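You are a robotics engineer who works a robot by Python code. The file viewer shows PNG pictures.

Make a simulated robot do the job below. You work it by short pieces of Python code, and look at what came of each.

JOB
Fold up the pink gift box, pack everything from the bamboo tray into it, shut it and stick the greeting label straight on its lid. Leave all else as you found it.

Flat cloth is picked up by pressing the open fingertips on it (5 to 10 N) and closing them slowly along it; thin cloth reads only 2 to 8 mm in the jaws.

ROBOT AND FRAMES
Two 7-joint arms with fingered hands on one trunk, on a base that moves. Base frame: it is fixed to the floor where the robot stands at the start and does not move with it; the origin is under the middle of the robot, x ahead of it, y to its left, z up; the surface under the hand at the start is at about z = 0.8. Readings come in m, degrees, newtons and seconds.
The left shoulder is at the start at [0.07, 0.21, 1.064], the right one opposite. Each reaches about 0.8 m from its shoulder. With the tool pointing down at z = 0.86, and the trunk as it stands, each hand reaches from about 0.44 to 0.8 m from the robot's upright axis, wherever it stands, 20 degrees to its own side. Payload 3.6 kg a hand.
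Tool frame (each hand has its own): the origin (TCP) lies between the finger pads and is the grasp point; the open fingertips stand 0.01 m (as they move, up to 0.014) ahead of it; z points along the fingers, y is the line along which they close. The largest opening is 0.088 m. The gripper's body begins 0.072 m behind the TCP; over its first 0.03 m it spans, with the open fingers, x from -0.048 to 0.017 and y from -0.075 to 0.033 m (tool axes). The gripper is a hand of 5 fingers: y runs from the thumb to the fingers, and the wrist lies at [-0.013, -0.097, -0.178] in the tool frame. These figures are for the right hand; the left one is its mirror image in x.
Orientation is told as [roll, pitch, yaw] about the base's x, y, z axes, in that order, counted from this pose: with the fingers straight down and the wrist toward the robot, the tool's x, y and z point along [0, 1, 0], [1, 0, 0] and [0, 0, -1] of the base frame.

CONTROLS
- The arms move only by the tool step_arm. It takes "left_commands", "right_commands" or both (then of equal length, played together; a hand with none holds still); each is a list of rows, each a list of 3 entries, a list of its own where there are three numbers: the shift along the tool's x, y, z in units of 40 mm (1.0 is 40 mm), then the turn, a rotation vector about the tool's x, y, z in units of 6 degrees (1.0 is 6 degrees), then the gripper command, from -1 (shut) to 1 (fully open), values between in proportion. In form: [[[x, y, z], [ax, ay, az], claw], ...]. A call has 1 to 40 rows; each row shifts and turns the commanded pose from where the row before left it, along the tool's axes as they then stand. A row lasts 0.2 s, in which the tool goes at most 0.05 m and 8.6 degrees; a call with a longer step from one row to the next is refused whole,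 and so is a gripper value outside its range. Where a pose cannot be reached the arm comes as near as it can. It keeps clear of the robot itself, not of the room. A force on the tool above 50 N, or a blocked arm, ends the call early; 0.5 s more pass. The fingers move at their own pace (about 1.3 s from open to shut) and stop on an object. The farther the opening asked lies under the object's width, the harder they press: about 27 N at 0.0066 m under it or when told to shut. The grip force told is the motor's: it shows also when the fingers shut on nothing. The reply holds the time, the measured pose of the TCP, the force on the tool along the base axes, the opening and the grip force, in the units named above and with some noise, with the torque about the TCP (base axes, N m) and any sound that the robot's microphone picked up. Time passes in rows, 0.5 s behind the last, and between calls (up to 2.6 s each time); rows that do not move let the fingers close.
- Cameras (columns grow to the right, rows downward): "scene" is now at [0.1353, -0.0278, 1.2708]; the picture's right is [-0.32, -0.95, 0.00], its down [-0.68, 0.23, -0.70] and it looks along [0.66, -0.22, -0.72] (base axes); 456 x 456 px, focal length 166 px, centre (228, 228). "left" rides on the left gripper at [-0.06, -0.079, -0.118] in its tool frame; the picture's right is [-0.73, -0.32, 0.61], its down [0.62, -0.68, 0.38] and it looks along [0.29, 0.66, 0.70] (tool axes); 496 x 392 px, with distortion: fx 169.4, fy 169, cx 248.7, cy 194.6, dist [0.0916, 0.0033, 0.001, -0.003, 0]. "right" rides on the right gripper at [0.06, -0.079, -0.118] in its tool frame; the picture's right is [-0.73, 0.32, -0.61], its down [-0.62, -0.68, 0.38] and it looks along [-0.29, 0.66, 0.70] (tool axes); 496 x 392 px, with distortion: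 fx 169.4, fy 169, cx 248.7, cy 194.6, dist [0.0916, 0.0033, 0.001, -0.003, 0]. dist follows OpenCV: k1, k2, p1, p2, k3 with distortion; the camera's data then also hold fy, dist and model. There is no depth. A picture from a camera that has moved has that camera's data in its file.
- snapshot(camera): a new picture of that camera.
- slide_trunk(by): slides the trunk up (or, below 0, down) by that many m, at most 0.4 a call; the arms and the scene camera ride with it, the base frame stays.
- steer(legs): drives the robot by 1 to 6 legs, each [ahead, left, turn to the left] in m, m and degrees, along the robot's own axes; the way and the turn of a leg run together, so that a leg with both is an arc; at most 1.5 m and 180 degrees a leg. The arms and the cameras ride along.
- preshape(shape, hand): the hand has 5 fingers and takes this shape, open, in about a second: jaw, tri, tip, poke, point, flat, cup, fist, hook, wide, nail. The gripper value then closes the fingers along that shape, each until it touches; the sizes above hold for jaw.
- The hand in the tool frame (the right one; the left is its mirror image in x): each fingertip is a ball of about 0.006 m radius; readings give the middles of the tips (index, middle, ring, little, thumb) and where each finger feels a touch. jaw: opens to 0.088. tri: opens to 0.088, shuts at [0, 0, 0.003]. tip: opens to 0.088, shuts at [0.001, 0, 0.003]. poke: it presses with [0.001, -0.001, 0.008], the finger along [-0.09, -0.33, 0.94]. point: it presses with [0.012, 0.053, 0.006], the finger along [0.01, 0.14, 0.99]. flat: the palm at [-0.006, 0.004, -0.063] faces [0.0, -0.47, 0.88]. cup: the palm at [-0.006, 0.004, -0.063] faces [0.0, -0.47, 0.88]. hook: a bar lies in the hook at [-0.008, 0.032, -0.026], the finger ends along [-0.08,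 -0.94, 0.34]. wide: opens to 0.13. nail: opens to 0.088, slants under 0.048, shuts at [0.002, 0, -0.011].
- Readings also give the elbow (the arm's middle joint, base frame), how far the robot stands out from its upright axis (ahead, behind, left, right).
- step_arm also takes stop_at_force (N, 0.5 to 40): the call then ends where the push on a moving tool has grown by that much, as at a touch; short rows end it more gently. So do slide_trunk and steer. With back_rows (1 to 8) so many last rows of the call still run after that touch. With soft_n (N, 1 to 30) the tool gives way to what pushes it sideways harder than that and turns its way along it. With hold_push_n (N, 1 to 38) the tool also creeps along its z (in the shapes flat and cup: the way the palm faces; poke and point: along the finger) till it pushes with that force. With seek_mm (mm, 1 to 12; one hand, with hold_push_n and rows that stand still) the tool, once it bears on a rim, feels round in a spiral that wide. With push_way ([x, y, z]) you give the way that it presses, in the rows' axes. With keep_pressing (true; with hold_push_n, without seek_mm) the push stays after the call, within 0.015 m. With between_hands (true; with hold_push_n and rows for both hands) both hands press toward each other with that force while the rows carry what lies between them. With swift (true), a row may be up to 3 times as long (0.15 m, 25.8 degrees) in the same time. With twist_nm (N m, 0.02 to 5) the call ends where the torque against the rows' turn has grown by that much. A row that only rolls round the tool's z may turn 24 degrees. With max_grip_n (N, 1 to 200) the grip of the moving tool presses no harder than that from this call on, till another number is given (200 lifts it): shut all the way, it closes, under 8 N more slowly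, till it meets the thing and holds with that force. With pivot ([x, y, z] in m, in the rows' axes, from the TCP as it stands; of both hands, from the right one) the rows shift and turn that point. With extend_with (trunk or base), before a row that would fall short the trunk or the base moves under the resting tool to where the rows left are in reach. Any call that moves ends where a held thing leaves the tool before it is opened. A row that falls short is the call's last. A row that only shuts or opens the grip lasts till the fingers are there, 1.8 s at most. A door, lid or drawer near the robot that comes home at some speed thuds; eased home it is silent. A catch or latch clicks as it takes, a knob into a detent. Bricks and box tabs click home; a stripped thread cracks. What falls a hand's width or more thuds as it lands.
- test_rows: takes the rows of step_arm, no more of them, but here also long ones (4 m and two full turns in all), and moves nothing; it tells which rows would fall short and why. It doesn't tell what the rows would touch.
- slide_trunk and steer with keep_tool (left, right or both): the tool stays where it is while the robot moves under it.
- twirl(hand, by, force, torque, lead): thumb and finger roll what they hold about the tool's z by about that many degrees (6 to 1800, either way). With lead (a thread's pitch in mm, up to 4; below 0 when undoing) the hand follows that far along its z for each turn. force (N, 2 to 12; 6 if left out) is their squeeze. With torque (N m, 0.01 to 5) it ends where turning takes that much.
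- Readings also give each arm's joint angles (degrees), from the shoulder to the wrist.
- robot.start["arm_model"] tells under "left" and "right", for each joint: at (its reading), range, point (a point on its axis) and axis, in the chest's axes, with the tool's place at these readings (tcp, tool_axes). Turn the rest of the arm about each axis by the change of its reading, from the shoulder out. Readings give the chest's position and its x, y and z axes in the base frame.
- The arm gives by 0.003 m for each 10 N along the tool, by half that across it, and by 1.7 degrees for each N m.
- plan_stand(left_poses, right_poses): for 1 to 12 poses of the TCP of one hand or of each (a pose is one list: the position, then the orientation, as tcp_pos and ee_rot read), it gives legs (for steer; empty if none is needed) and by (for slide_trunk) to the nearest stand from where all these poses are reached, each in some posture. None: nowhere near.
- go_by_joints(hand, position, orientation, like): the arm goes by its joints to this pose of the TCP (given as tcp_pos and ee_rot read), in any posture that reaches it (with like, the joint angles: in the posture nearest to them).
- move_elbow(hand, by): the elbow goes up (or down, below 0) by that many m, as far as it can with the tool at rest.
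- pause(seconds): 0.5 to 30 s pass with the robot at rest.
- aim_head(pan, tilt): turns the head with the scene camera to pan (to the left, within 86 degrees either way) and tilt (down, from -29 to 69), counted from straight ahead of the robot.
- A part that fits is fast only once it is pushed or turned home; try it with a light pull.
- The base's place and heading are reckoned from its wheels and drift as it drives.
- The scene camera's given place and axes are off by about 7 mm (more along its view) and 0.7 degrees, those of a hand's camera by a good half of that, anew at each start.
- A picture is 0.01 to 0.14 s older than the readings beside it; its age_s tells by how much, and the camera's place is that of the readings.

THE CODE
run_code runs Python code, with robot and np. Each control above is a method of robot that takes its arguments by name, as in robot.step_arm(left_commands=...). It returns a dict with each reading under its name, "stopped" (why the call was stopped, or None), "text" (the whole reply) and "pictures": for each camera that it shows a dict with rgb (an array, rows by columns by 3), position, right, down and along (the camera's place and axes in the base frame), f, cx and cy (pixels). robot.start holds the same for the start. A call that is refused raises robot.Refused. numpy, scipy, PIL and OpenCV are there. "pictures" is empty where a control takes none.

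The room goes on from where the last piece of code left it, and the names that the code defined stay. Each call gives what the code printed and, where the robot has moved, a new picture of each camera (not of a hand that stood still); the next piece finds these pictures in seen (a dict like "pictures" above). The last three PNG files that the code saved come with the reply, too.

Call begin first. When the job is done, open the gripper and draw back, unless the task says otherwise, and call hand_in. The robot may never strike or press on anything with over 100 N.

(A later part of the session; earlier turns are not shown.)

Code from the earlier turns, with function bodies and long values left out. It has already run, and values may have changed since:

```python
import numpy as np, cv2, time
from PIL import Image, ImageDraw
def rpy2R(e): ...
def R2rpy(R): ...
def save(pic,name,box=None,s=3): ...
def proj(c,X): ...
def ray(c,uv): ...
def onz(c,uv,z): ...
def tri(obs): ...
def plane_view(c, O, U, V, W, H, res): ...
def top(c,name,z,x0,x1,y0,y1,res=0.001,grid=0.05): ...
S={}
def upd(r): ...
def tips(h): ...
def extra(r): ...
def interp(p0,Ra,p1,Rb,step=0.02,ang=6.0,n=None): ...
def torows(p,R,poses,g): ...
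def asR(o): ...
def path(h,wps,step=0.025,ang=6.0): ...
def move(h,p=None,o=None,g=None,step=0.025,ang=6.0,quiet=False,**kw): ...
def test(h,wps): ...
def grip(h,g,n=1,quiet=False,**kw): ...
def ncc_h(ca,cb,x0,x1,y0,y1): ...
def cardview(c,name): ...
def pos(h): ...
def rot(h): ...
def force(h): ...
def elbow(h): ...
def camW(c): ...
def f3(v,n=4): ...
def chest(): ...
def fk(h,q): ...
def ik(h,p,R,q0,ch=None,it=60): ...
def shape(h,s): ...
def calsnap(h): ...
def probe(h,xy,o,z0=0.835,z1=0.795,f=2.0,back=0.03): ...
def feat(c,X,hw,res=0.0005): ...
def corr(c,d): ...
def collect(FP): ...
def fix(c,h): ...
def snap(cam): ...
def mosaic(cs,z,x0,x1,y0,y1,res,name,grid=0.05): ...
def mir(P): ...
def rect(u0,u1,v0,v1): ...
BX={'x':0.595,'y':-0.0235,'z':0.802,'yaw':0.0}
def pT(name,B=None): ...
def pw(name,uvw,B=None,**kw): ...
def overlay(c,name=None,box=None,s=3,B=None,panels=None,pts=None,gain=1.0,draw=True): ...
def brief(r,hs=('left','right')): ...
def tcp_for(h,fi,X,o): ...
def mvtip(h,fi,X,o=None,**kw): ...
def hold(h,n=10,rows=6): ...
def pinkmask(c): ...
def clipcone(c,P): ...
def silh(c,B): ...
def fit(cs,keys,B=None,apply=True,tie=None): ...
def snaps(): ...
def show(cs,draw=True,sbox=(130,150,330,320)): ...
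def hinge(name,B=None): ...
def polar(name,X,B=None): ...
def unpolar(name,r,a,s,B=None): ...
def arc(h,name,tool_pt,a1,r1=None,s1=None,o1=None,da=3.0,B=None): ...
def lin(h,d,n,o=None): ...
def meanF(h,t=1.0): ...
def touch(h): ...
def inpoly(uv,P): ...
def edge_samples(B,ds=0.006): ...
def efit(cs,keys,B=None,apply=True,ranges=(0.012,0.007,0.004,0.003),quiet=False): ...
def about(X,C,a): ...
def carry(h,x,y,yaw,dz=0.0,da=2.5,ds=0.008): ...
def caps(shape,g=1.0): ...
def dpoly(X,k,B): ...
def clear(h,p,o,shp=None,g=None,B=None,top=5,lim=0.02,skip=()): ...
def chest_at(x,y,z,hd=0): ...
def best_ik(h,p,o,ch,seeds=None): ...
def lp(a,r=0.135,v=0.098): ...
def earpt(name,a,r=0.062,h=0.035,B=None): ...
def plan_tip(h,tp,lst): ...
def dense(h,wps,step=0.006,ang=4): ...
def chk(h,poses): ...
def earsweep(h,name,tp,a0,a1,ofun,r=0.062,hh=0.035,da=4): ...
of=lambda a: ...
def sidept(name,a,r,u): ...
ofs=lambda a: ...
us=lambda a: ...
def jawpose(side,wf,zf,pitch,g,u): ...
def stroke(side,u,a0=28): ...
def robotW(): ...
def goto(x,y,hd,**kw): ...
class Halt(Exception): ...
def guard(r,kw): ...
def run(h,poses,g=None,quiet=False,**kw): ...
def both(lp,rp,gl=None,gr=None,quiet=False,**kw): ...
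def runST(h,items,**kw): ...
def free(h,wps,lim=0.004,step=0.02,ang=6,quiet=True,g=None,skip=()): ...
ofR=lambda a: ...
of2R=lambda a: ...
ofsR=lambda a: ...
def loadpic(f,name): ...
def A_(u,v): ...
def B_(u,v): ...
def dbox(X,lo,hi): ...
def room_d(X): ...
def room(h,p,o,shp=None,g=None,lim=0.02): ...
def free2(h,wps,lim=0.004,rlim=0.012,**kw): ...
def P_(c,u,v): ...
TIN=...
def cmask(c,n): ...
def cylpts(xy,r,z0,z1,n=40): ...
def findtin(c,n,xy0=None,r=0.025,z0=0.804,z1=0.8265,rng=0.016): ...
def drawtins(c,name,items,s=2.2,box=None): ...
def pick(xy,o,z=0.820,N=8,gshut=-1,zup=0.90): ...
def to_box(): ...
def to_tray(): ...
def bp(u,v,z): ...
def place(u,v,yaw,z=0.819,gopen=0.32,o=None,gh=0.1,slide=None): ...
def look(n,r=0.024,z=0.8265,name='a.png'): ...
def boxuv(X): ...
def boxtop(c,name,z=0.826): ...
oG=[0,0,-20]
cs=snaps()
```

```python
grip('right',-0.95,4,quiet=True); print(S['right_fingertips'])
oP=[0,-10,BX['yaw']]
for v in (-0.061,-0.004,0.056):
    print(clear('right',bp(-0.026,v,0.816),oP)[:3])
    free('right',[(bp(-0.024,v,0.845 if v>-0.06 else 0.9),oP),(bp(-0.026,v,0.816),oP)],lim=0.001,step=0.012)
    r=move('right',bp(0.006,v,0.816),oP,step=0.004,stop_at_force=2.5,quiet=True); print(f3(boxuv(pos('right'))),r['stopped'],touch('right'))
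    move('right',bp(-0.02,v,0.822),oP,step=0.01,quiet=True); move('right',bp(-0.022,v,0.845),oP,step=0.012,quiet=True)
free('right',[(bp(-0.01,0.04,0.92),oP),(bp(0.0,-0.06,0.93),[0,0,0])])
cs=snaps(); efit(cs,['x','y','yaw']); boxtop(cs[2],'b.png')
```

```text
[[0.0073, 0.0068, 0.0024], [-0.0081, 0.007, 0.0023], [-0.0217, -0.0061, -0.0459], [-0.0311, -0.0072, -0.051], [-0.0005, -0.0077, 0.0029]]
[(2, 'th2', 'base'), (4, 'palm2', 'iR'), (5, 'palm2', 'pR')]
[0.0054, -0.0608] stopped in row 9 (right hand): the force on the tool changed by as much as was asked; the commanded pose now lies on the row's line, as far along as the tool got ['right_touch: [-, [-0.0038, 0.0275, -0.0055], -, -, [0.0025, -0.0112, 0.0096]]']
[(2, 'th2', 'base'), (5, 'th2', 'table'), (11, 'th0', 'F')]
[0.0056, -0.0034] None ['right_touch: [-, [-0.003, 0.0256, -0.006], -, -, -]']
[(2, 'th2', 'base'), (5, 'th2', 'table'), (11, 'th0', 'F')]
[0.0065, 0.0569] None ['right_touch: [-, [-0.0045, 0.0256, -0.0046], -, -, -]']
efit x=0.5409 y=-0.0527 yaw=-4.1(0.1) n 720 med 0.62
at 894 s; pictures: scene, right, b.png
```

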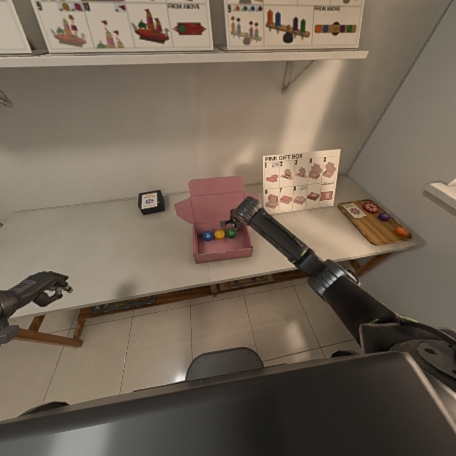

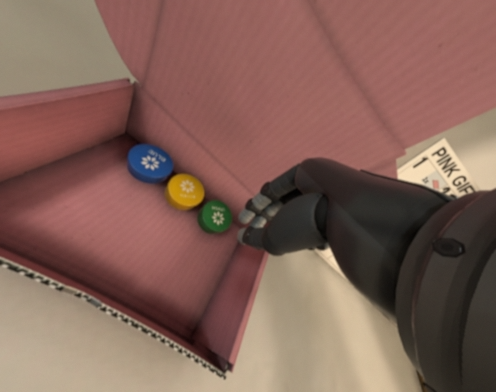

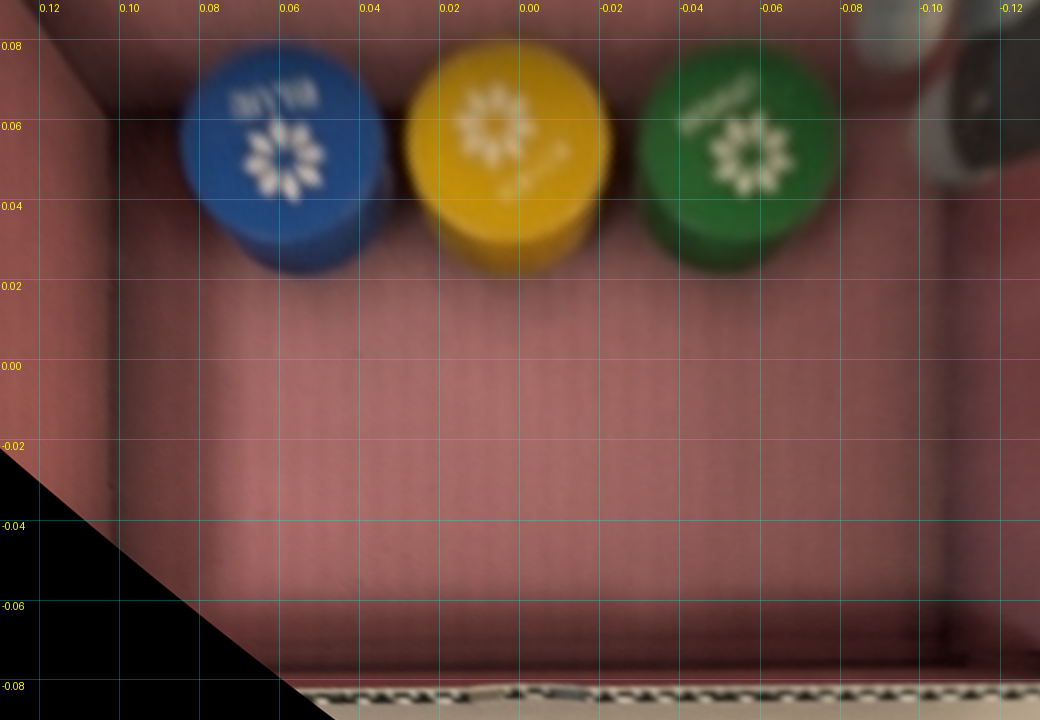

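```python
to_tray()
grip('right',0.42,3,quiet=True)
oT=[-10,0,-30]
for z in (0.82,0.865): print(room('right',np.array([*TIN['purple'],z]),oT,lim=0.06),room('right',np.array([*TIN['orange'],z]),oT,lim=0.06))
free2('right',[(np.array([0.50,-0.82,0.89]),[-5,0,-15]),(np.array([*TIN['purple'],0.862]),oT)],rlim=0.018)
print(f3(elbow('right'),3),S['right_joint angles'])
c=look('purple')
```

```text
robot [-0.041, -0.362, -4.0] None chest [-0.038, -0.361, 1.259]
[(31, 'wrist', 'sill'), (39, 'f3_0', 'wallR')] [(32, 'wrist', 'sill'), (40, 'f3_0', 'wallR')]
[(18, 'palm2', 'sill'), (39, 'f3_0', 'wallR')] [(18, 'palm2', 'sill'), (40, 'f3_0', 'wallR')]
[0.185, -0.786, 1.105] [44.0, 42.6, -35.3, 45.6, 30.9, -48.5, 23.1]
at 907 s; pictures: scene, right, left, a.png
```

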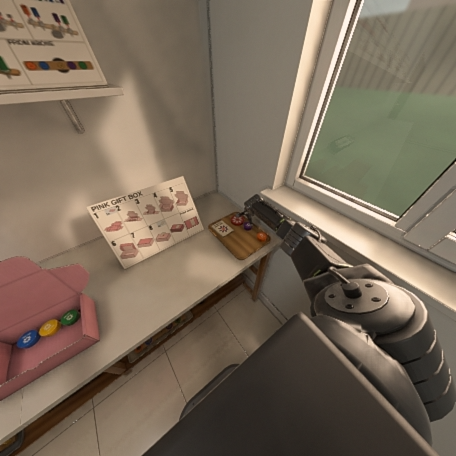

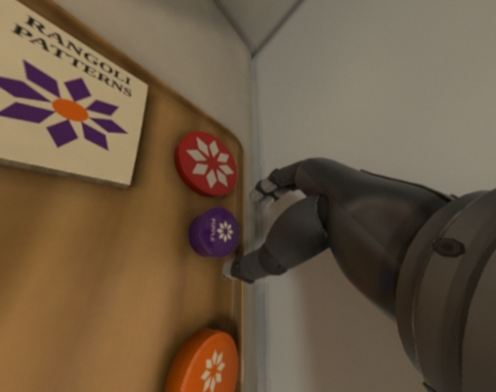

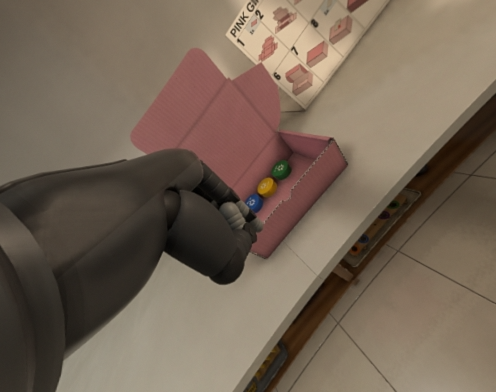

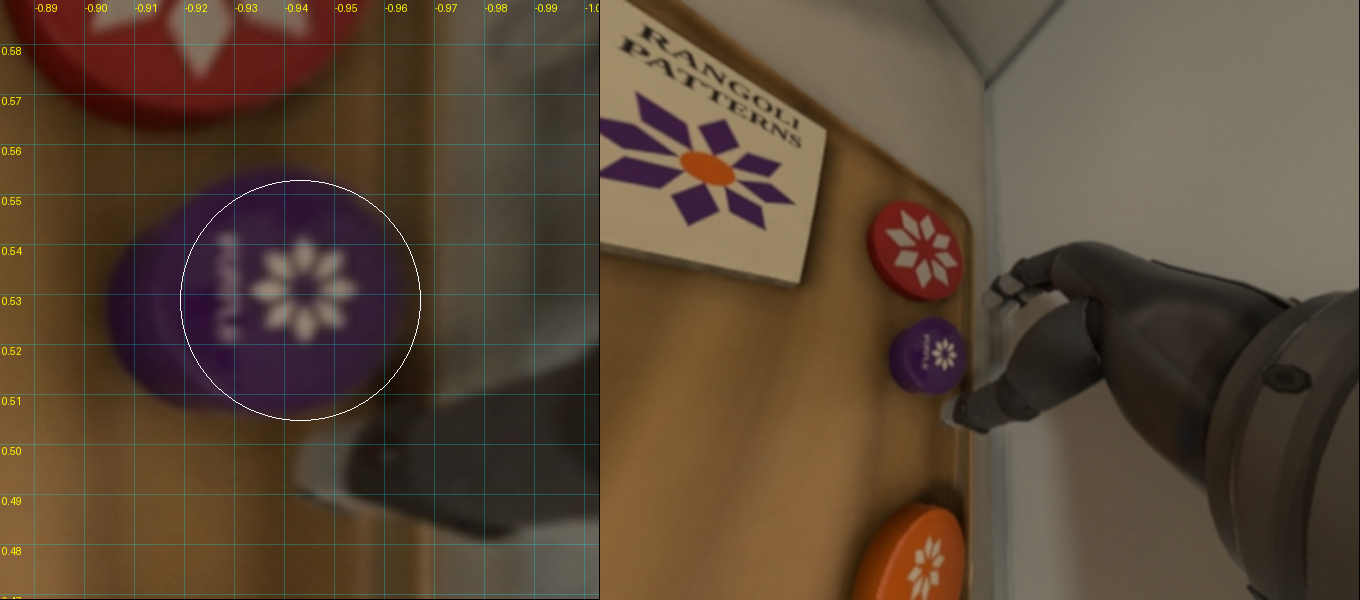

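```python
pick([0.5305,-0.939],oT,z=0.8205,zup=0.855)
assert 0.038<S['right_finger_gap']<0.05
free2('right',[(np.array([0.51,-0.84,0.88]),oT)])
c=snap('right'); save(c,'a.png',s=2)
cs=to_box(); show([cs[0],cs[2]])
```

```text
down [0.5325, -0.9401, 0.8188] None []
gap 0.0409 gf 7.7 ['right_touch: [[0.007, 0.0184, 0.0031], [-0.0064, 0.017, 0.0029], -, -, [0.0, -0.0305, 0.0003]]'] [0.25, -0.16, 0.14]
up gap 0.0409 gf 8.3 ['right_touch: [[0.0071, 0.0178, 0.002], [-0.0059, 0.0172, 0.0024], -, -, [-0.0002, -0.0295, 0.0001]]'] [-0.17, -0.16, -0.47]
robot [-0.034, 0.049, -3.6] None chest [-0.034, 0.048, 1.261]
efit x=0.5432 y=-0.0522 yaw=-3.1(0.1) n 836 med 0.64
at 927 s; pictures: scene, right, left, a.png, s.png, r.png
```

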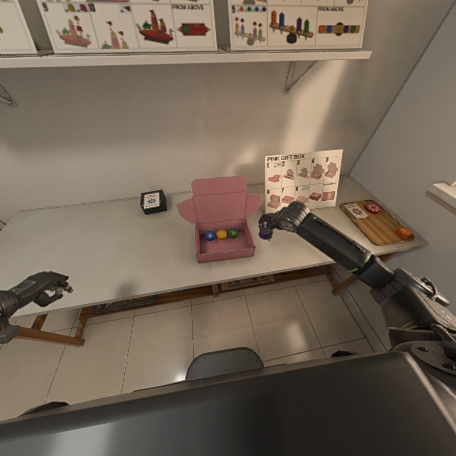

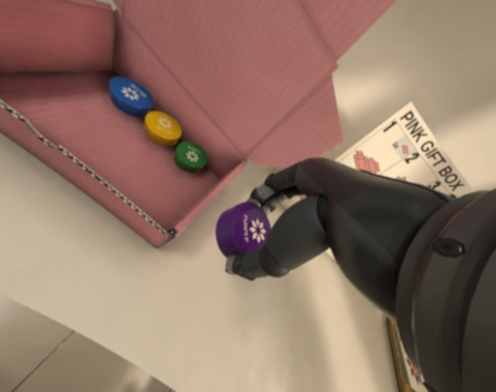

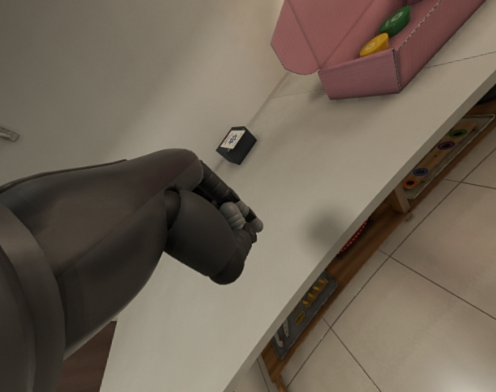

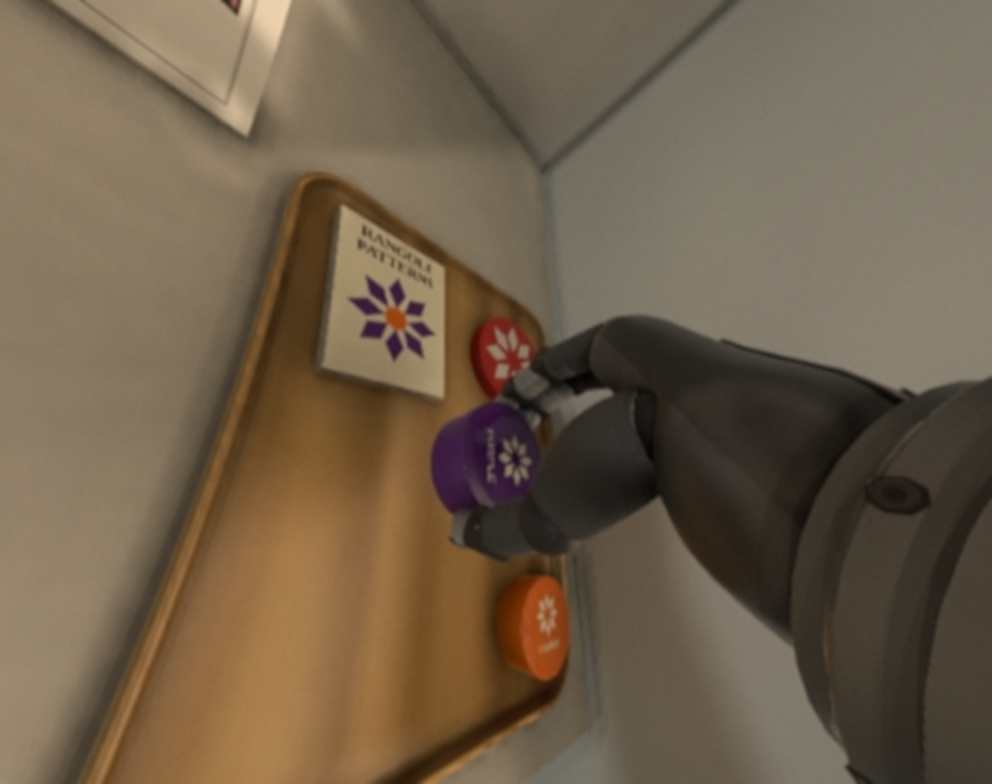

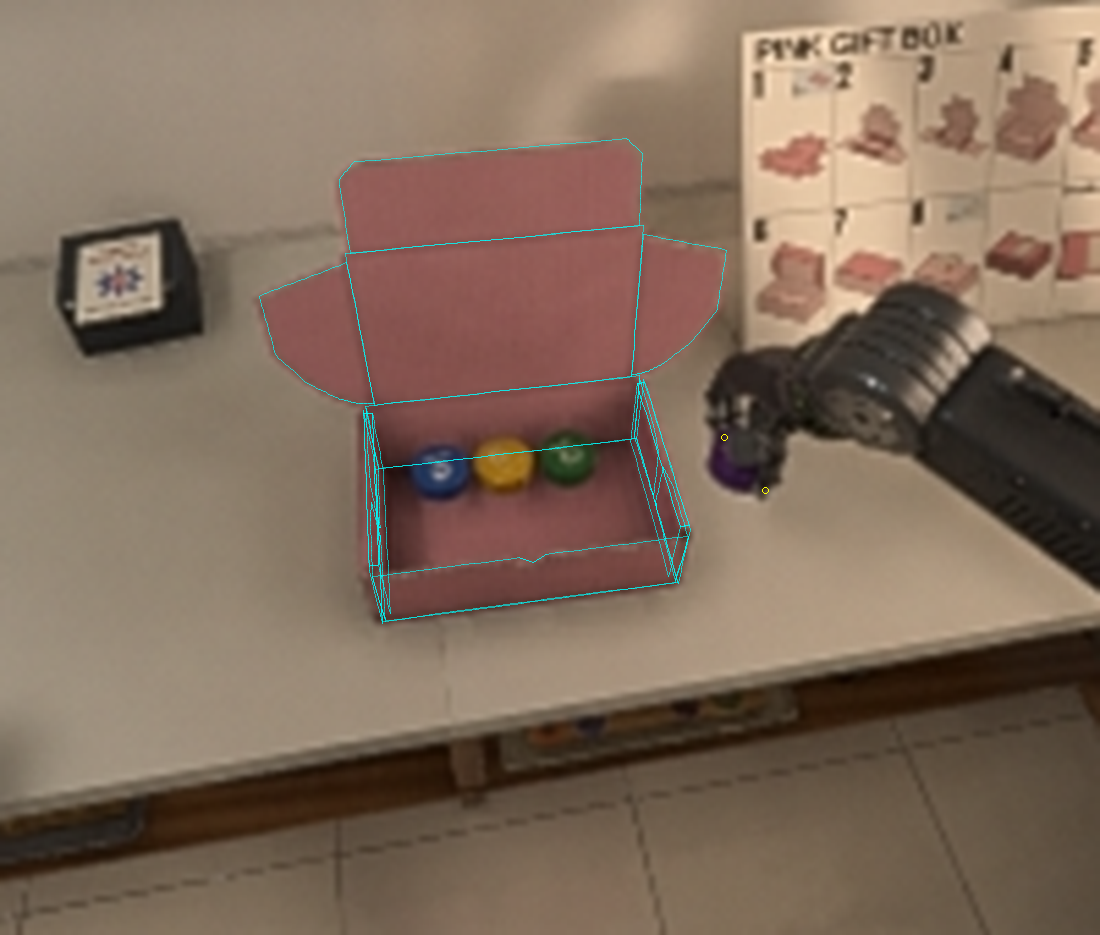

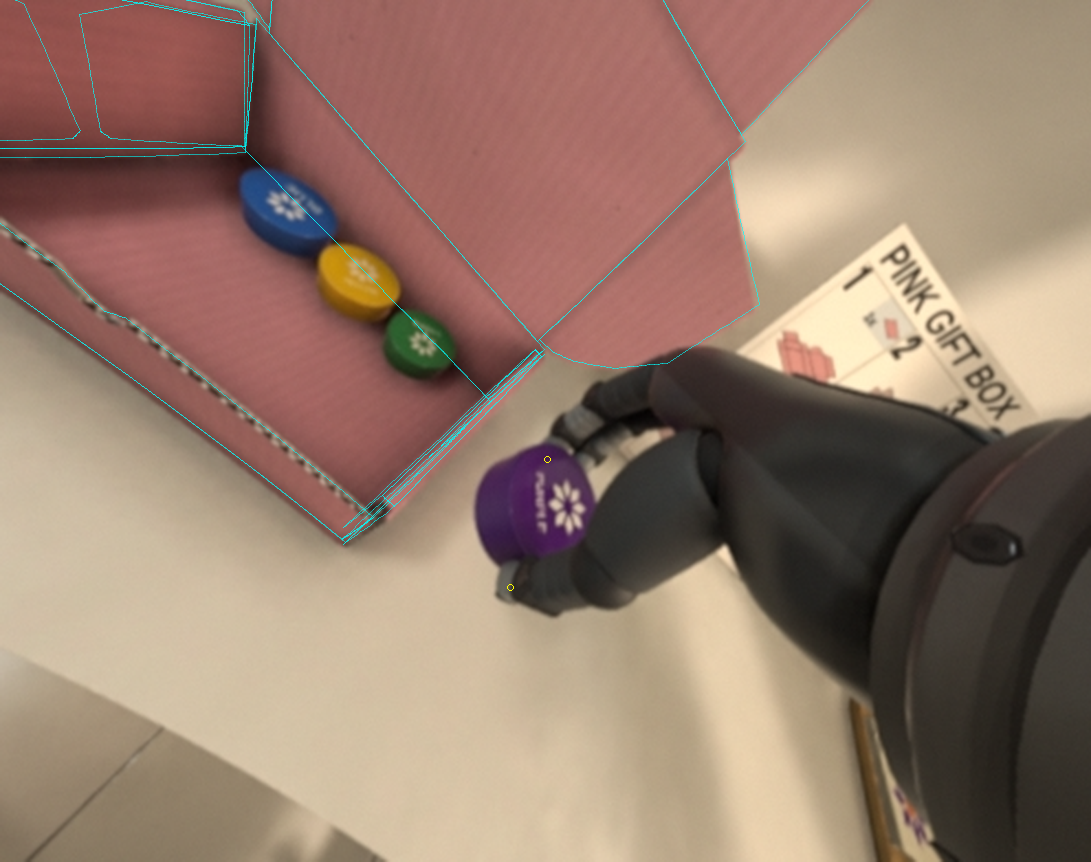

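```python
place(-0.017,0.036,0,gopen=0.25,o=[-10,0,15])
cs=snaps(); efit(cs,['x','y','yaw']); boxtop(cs[2],'b.png')
to_tray()
grip('right',0.36,3,quiet=True)
free2('right',[(np.array([0.44,-0.82,0.89]),[-5,0,-15]),(np.array([*TIN['orange'],0.858]),oT)],rlim=0.018)
print(f3(elbow('right'),3),S['right_joint angles'])
c=look('orange')
```

```text
clear [(5, 'f0_1', 'base'), (8, 'f0_1', 'table'), (15, 'th0', 'F')]
every row is in reach
down [0.5277, -0.015, 0.8173] stopped in row 9 (right hand): the force on the tool changed by as much as was asked; the commanded pose now lies on the row's line, as far along as the tool got [0.0, 0.3, -0.4]
open 0.0553 [] []
efit x=0.5432 y=-0.0488 yaw=-3.8(0.1) n 786 med 0.61
robot [-0.047, -0.365, -3.6] None chest [-0.041, -0.364, 1.261]
[0.076, -0.86, 1.145] [27.1, 66.7, -46.0, 78.2, 36.0, -47.2, 48.0]
at 952 s; pictures: scene, right, left, b.png, a.png
```

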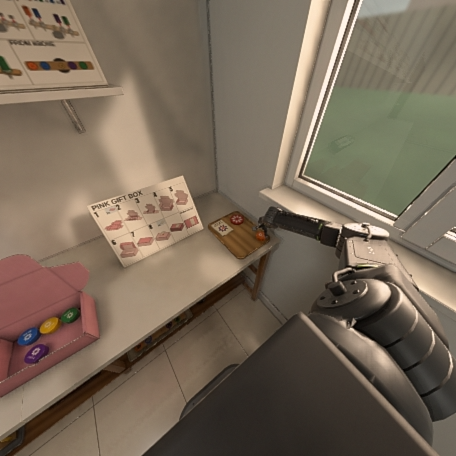

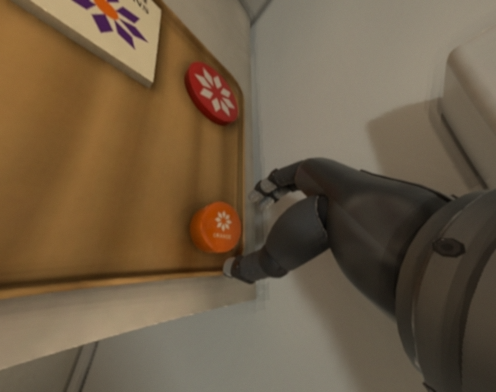

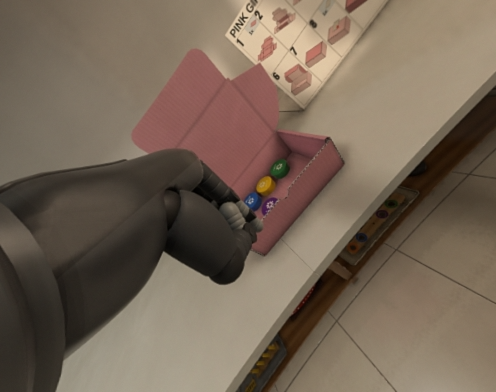

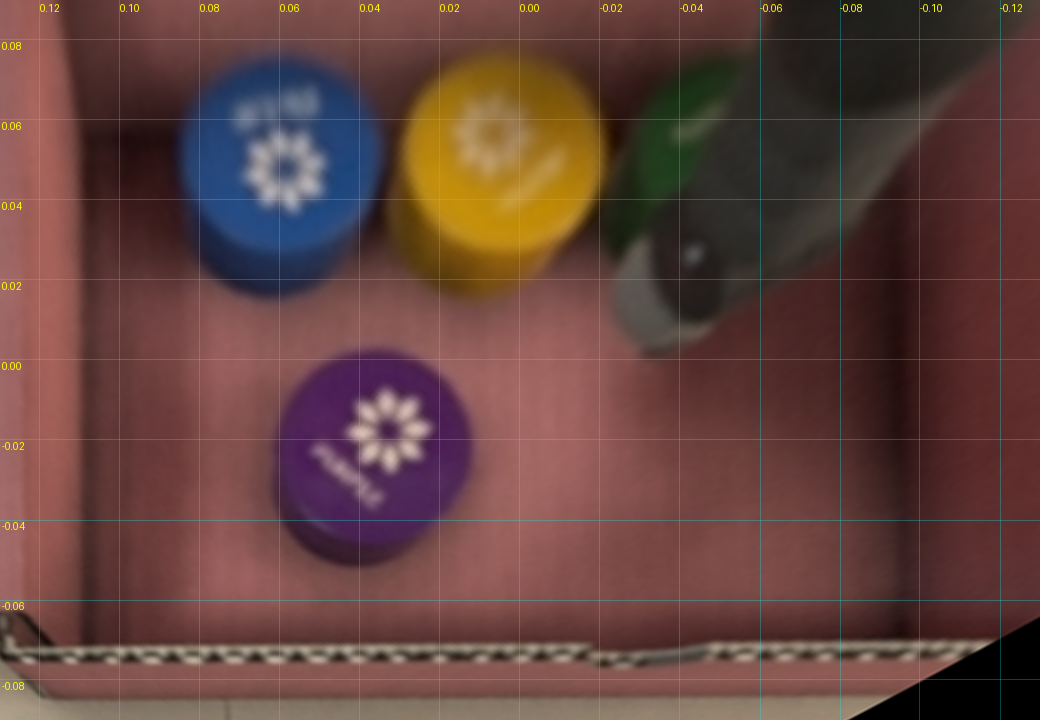

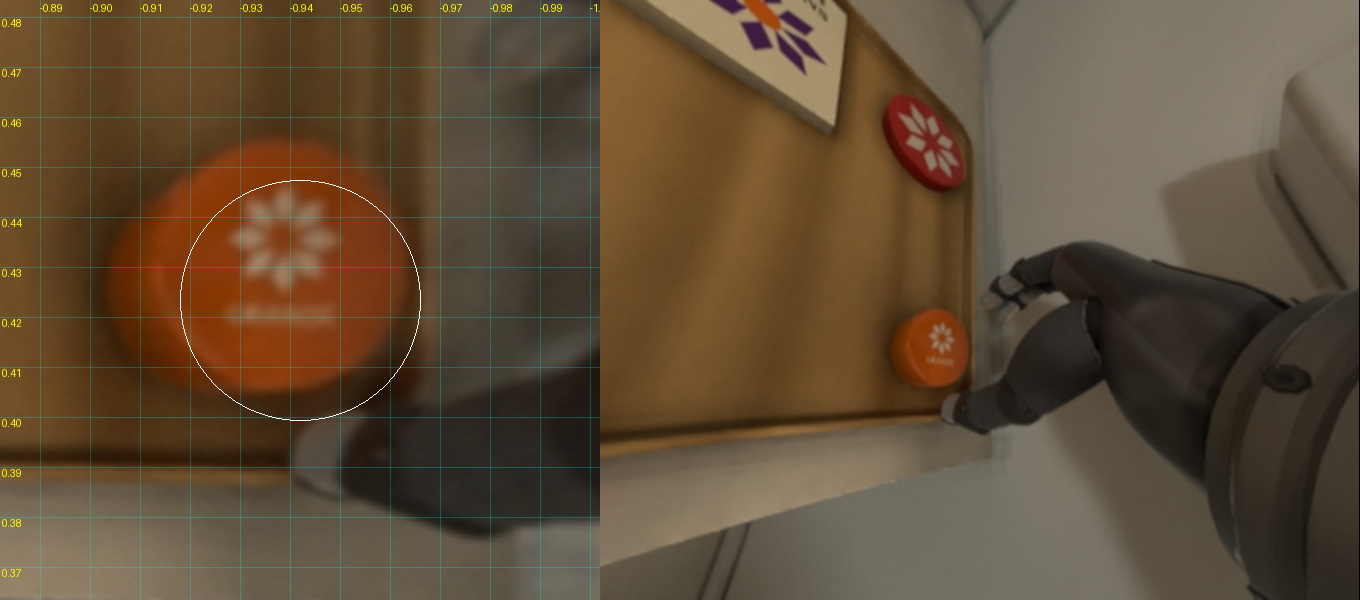

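```python
pick([0.4315,-0.939],oT,z=0.822,zup=0.852)
assert 0.038<S['right_finger_gap']<0.05
free2('right',[(np.array([0.46,-0.83,0.88]),oT)])
c=snap('right'); save(c,'a.png',s=2)
cs=to_box(); show([cs[2]])
```

```text
down [0.4332, -0.9386, 0.8231] None []
gap 0.0429 gf 8.8 ['right_touch: [[0.0056, 0.023, 0.0024], [-0.0058, 0.0233, 0.0037], -, -, [0.0005, -0.0253, 0.0022]]'] [-0.42, 0.11, 0.06]
up gap 0.0428 gf 7.9 ['right_touch: [[0.0052, 0.0232, 0.0029], [-0.0058, 0.0234, 0.0042], -, -, [-0.0012, -0.0248, 0.0026]]'] [-0.05, 0.12, -0.3]
robot [-0.041, 0.045, -3.3] None chest [-0.034, 0.042, 1.262]
efit x=0.5406 y=-0.0490 yaw=-3.1(0.1) n 819 med 0.65
at 972 s; pictures: scene, right, left, a.png, r.png
```

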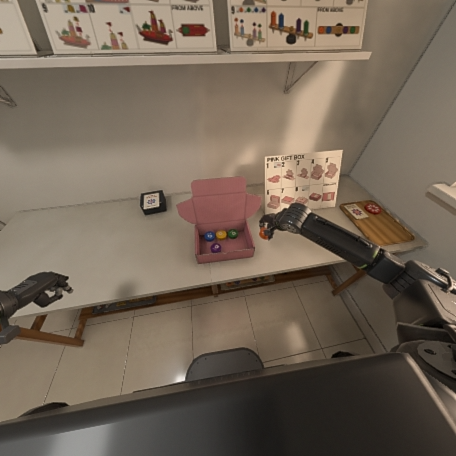

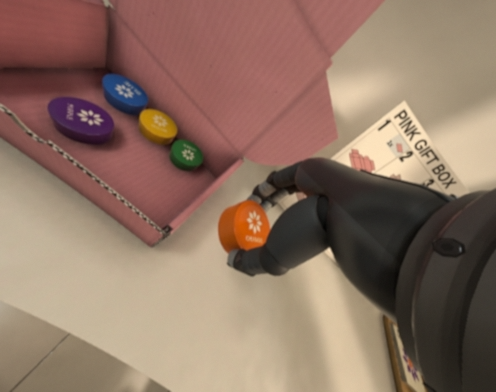

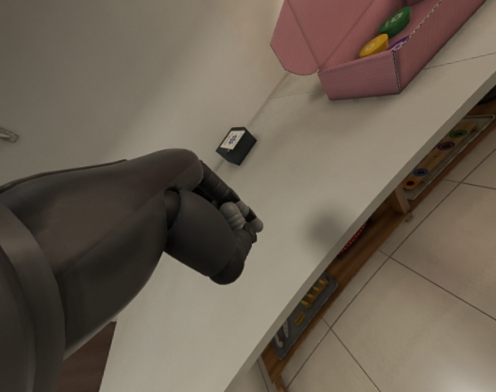

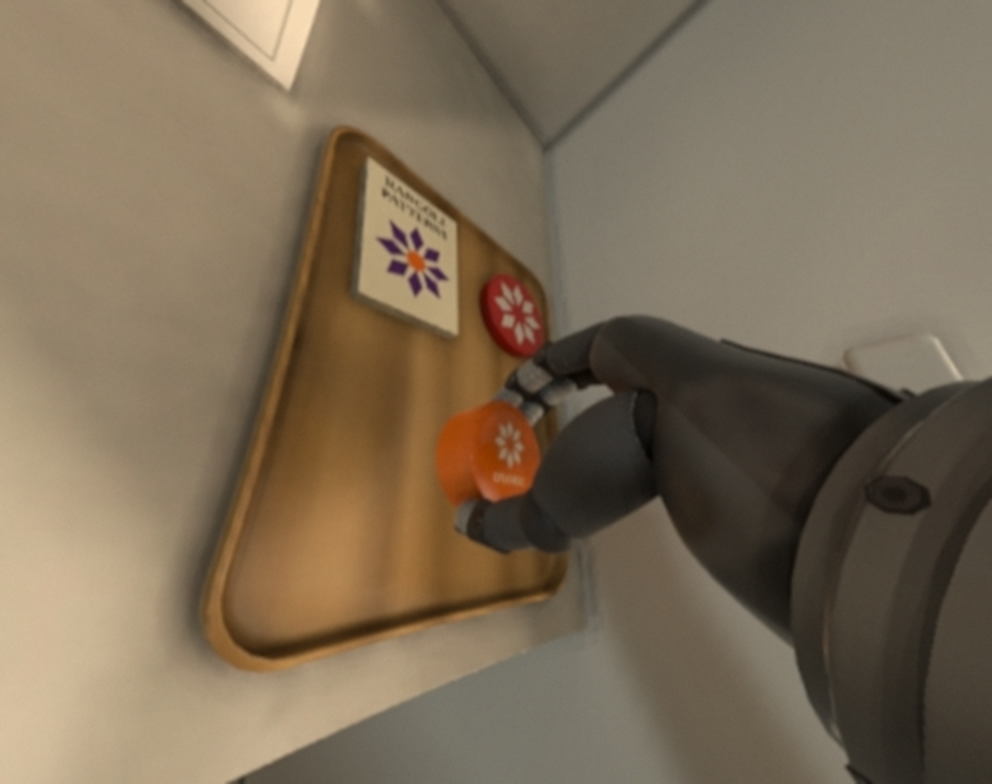

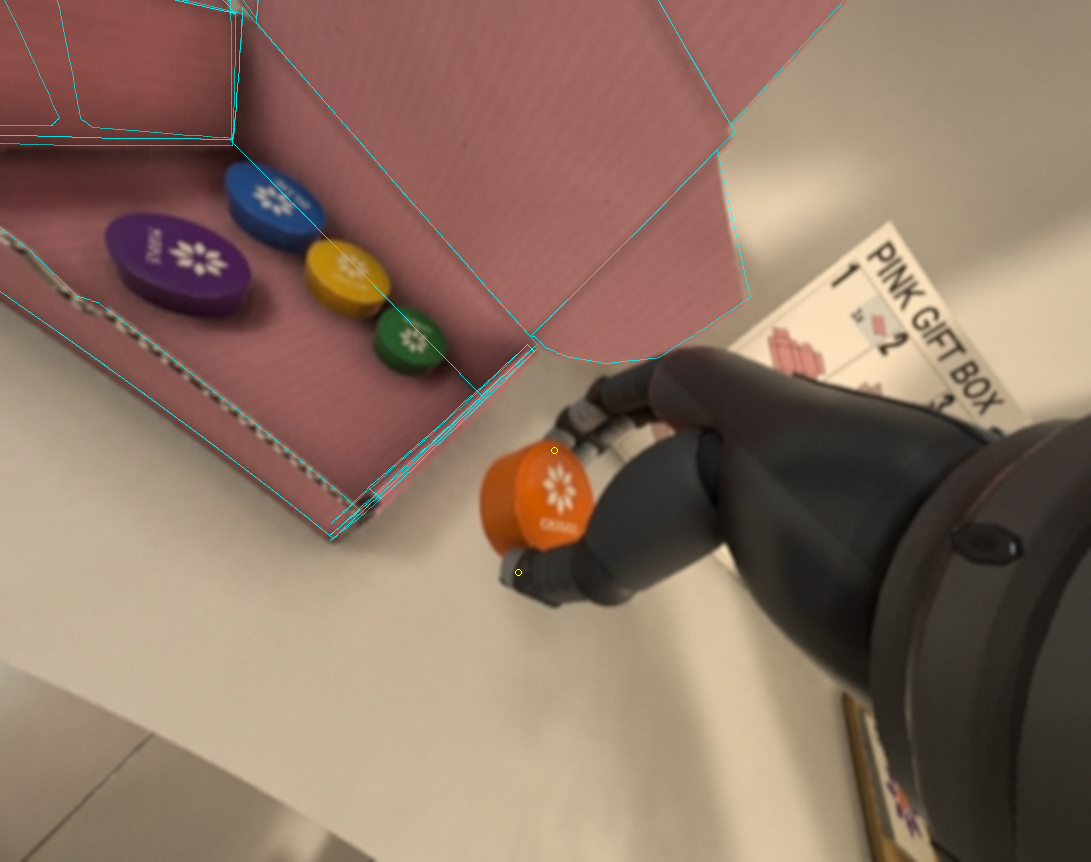

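```python
place(-0.019,-0.026,0,z=0.821,gopen=0.25,o=[-10,0,5])
cs=snaps(); efit(cs,['x','y','yaw']); boxtop(cs[2],'a.png')
grip('right',-0.95,4,quiet=True)
oP=[0,0,BX['yaw']]
def drag(h,P0,P1,o,N=2.0,z0=0.845,step=0.003):
    free(h,[(np.array([P0[0],P0[1],max(pos(h)[2],z0)]),o),(np.array([P0[0],P0[1],z0]),o)],lim=0.001,step=0.012)
    r=move(h,pos(h)-[0,0,0.02],o,step=0.002,stop_at_force=1.2,quiet=True); print('touch',f3(pos(h)),touch(h))
    ps=[(pos(h),rot(h))]*3+path(h,[(np.array([P1[0],P1[1],pos(h)[2]]),None)],step)
    r=run(h,ps,quiet=True,hold_push_n=N,push_way=(rot(h).T@[0,0,-1]).tolist()); print('end',f3(pos(h)),f3(force(h),1),r['stopped'])
    move(h,np.array([pos(h)[0],pos(h)[1],z0+0.003]),None,step=0.005,quiet=True)
drag('right',bp(-0.024,-0.026,0),bp(0.001,-0.025,0),oP)
drag('right',bp(-0.026,0.036,0),bp(0.001,0.033,0),oP)
free('right',[(bp(0.0,0.03,0.92),oP),(bp(0.0,-0.06,0.93),[0,0,0])])
cs=snaps(); efit(cs,['x','y','yaw']); boxtop(cs[2],'b.png')
```

```text
clear [(7, 'f0_1', 'base'), (10, 'f0_1', 'table'), (13, 'th1', 'F')]
every row is in reach
down [0.5193, -0.074, 0.8216] stopped in row 8 (right hand): the force on the tool changed by as much as was asked; the commanded pose now lies on the row's line, as far along as the tool got [0.8, -0.5, 0.4]
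open 0.0562 [] []
efit x=0.5420 y=-0.0483 yaw=-3.1(0.1) n 756 med 0.65
touch [0.5166, -0.0747, 0.8363] []
end [0.5431, -0.0705, 0.8365] [-0.2, 0.6, 3.4] None
touch [0.521, -0.0094, 0.8351] []
end [0.5446, -0.0146, 0.8361] [-0.5, 0.4, 2.8] None
efit x=0.5387 y=-0.0477 yaw=-3.4(0.1) n 740 med 0.74
at 1004 s; pictures: scene, right, a.png, b.png
```

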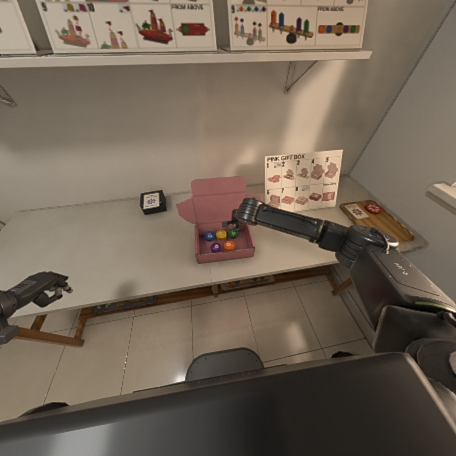

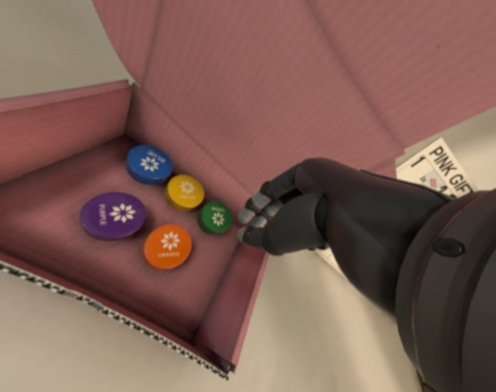

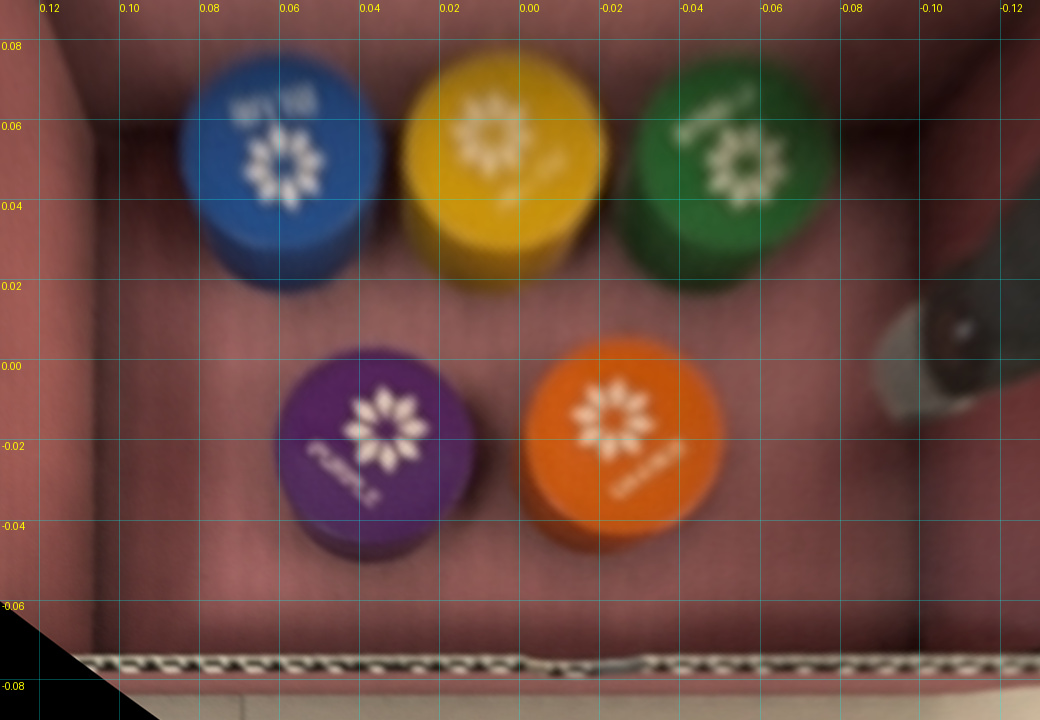

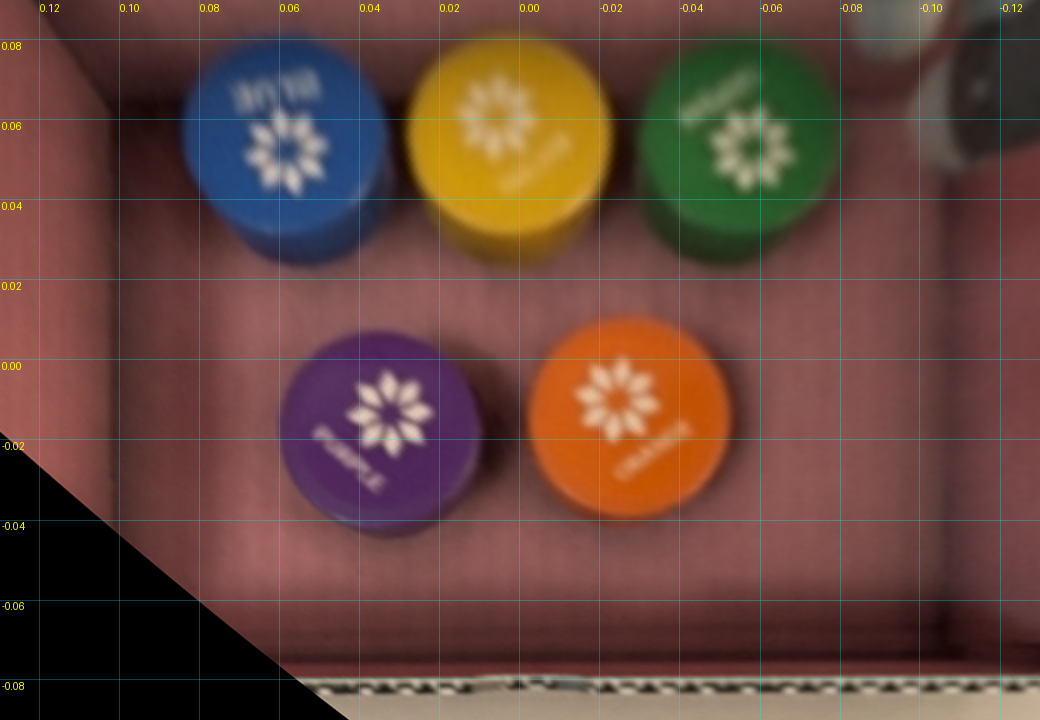

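```python
to_tray()
grip('right',1.0,3,quiet=True)
goto(0.02,-0.38,-4.6)
print(f3(pos('right')),f3(pos('left')),S['right_joint angles'])
ch=chest()
for dz in (0,-0.04):
  for o in ([0,0,-88],[0,-8,-88]):
    for z in (0.813,0.87):
        m,q,pts=best_ik('right',np.array([0.615,-0.825,z]),o,(ch[0]+[0,0,dz],ch[1])); print(dz,o,z,round(m),None if q is None else (f3(q,0),f3(pts[3],2)),room('right',np.array([0.615,-0.825,z]),o,lim=0.05))
chk('right',path('right',[(np.array([0.58,-0.80,0.90]),[0,0,-30]),(np.array([0.615,-0.825,0.87]),[0,0,-88]),(np.array([0.615,-0.825,0.813]),[0,0,-88])],0.03,8))
```

```text
robot [-0.04, -0.358, -4.7] None chest [-0.036, -0.356, 1.26]
robot [0.021, -0.378, -4.9] None chest [0.023, -0.376, 1.26]
[0.5242, -0.6464, 0.9418] [0.4113, -0.0129, 0.9998] [54.8, 59.1, -72.8, 110.6, 41.0, -57.3, 51.1]
0 [0, 0, -88] 0.813 -1 None [(45, 'cam', 'card')]
0 [0, 0, -88] 0.87 15 ([56.0, -5.0, 50.0, 38.0, -77.0, -66.0, 69.0], [0.34, -0.61, 1.11]) []
0 [0, -8, -88] 0.813 -1 None [(39, 'cam', 'card')]
0 [0, -8, -88] 0.87 16 ([54.0, -7.0, 48.0, 38.0, -85.0, -64.0, 76.0], [0.33, -0.6, 1.1]) []
-0.04 [0, 0, -88] 0.813 17 ([57.0, -3.0, 51.0, 32.0, -79.0, -64.0, 73.0], [0.34, -0.62, 1.07]) [(45, 'cam', 'card')]
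-0.04 [0, 0, -88] 0.87 10 ([57.0, -8.0, 48.0, 47.0, -75.0, -71.0, 62.0], [0.34, -0.59, 1.07]) []
-0.04 [0, -8, -88] 0.813 18 ([55.0, -5.0, 48.0, 32.0, -87.0, -63.0, 80.0], [0.33, -0.61, 1.06]) [(39, 'cam', 'card')]
-0.04 [0, -8, -88] 0.87 13 ([54.0, -10.0, 46.0, 48.0, -82.0, -68.0, 67.0], [0.33, -0.58, 1.06]) []
right hand would fall short: row 16 (row 16: the arm is stretched; short by 0.007 m and 0.0 degrees; the last pose is in reach with the trunk moved by -0.15 m; with extend_with the robot looks for a place from which the rows are in reach)
at 1018 s; pictures: scene, right, left
```

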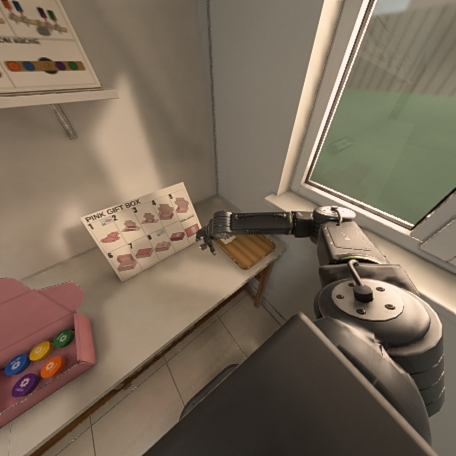

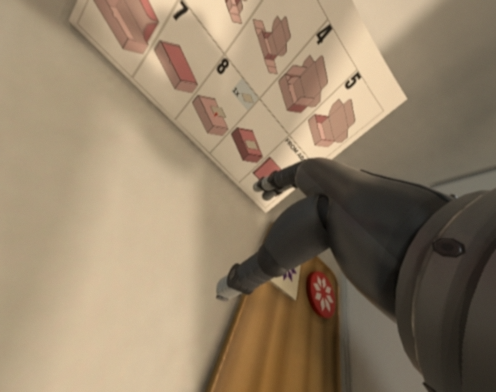

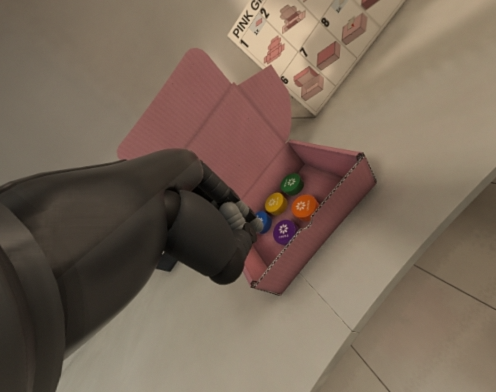

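```python
print(f3(elbow('right'),3))
r=upd(robot.slide_trunk(by=-0.06,keep_tool='right'))
oB=[0,0,-88]
free2('right',[(np.array([0.58,-0.80,0.90]),[0,0,-30]),(np.array([0.612,-0.825,0.865]),oB)])
print(f3(elbow('right'),3),S['right_joint angles'],S['right_fingertips'])
c=snap('right'); save(c,'a.png',s=2); top(c,'b.png',0.813,0.53,0.70,-1.0,-0.74,0.00025,grid=0.01)
```

```text
[0.206, -0.853, 1.166]
[0.32, -0.768, 1.143] [78.2, 35.4, -101.2, 54.1, 56.1, -80.6, 112.2] [[0.0078, 0.0487, 0.0022], [-0.007, 0.0493, 0.0036], [-0.0213, -0.0048, -0.0476], [-0.0296, -0.0073, -0.0519], [0.0007, -0.0493, 0.0012]]
at 1024 s; pictures: scene, right, left, a.png, b.png
```

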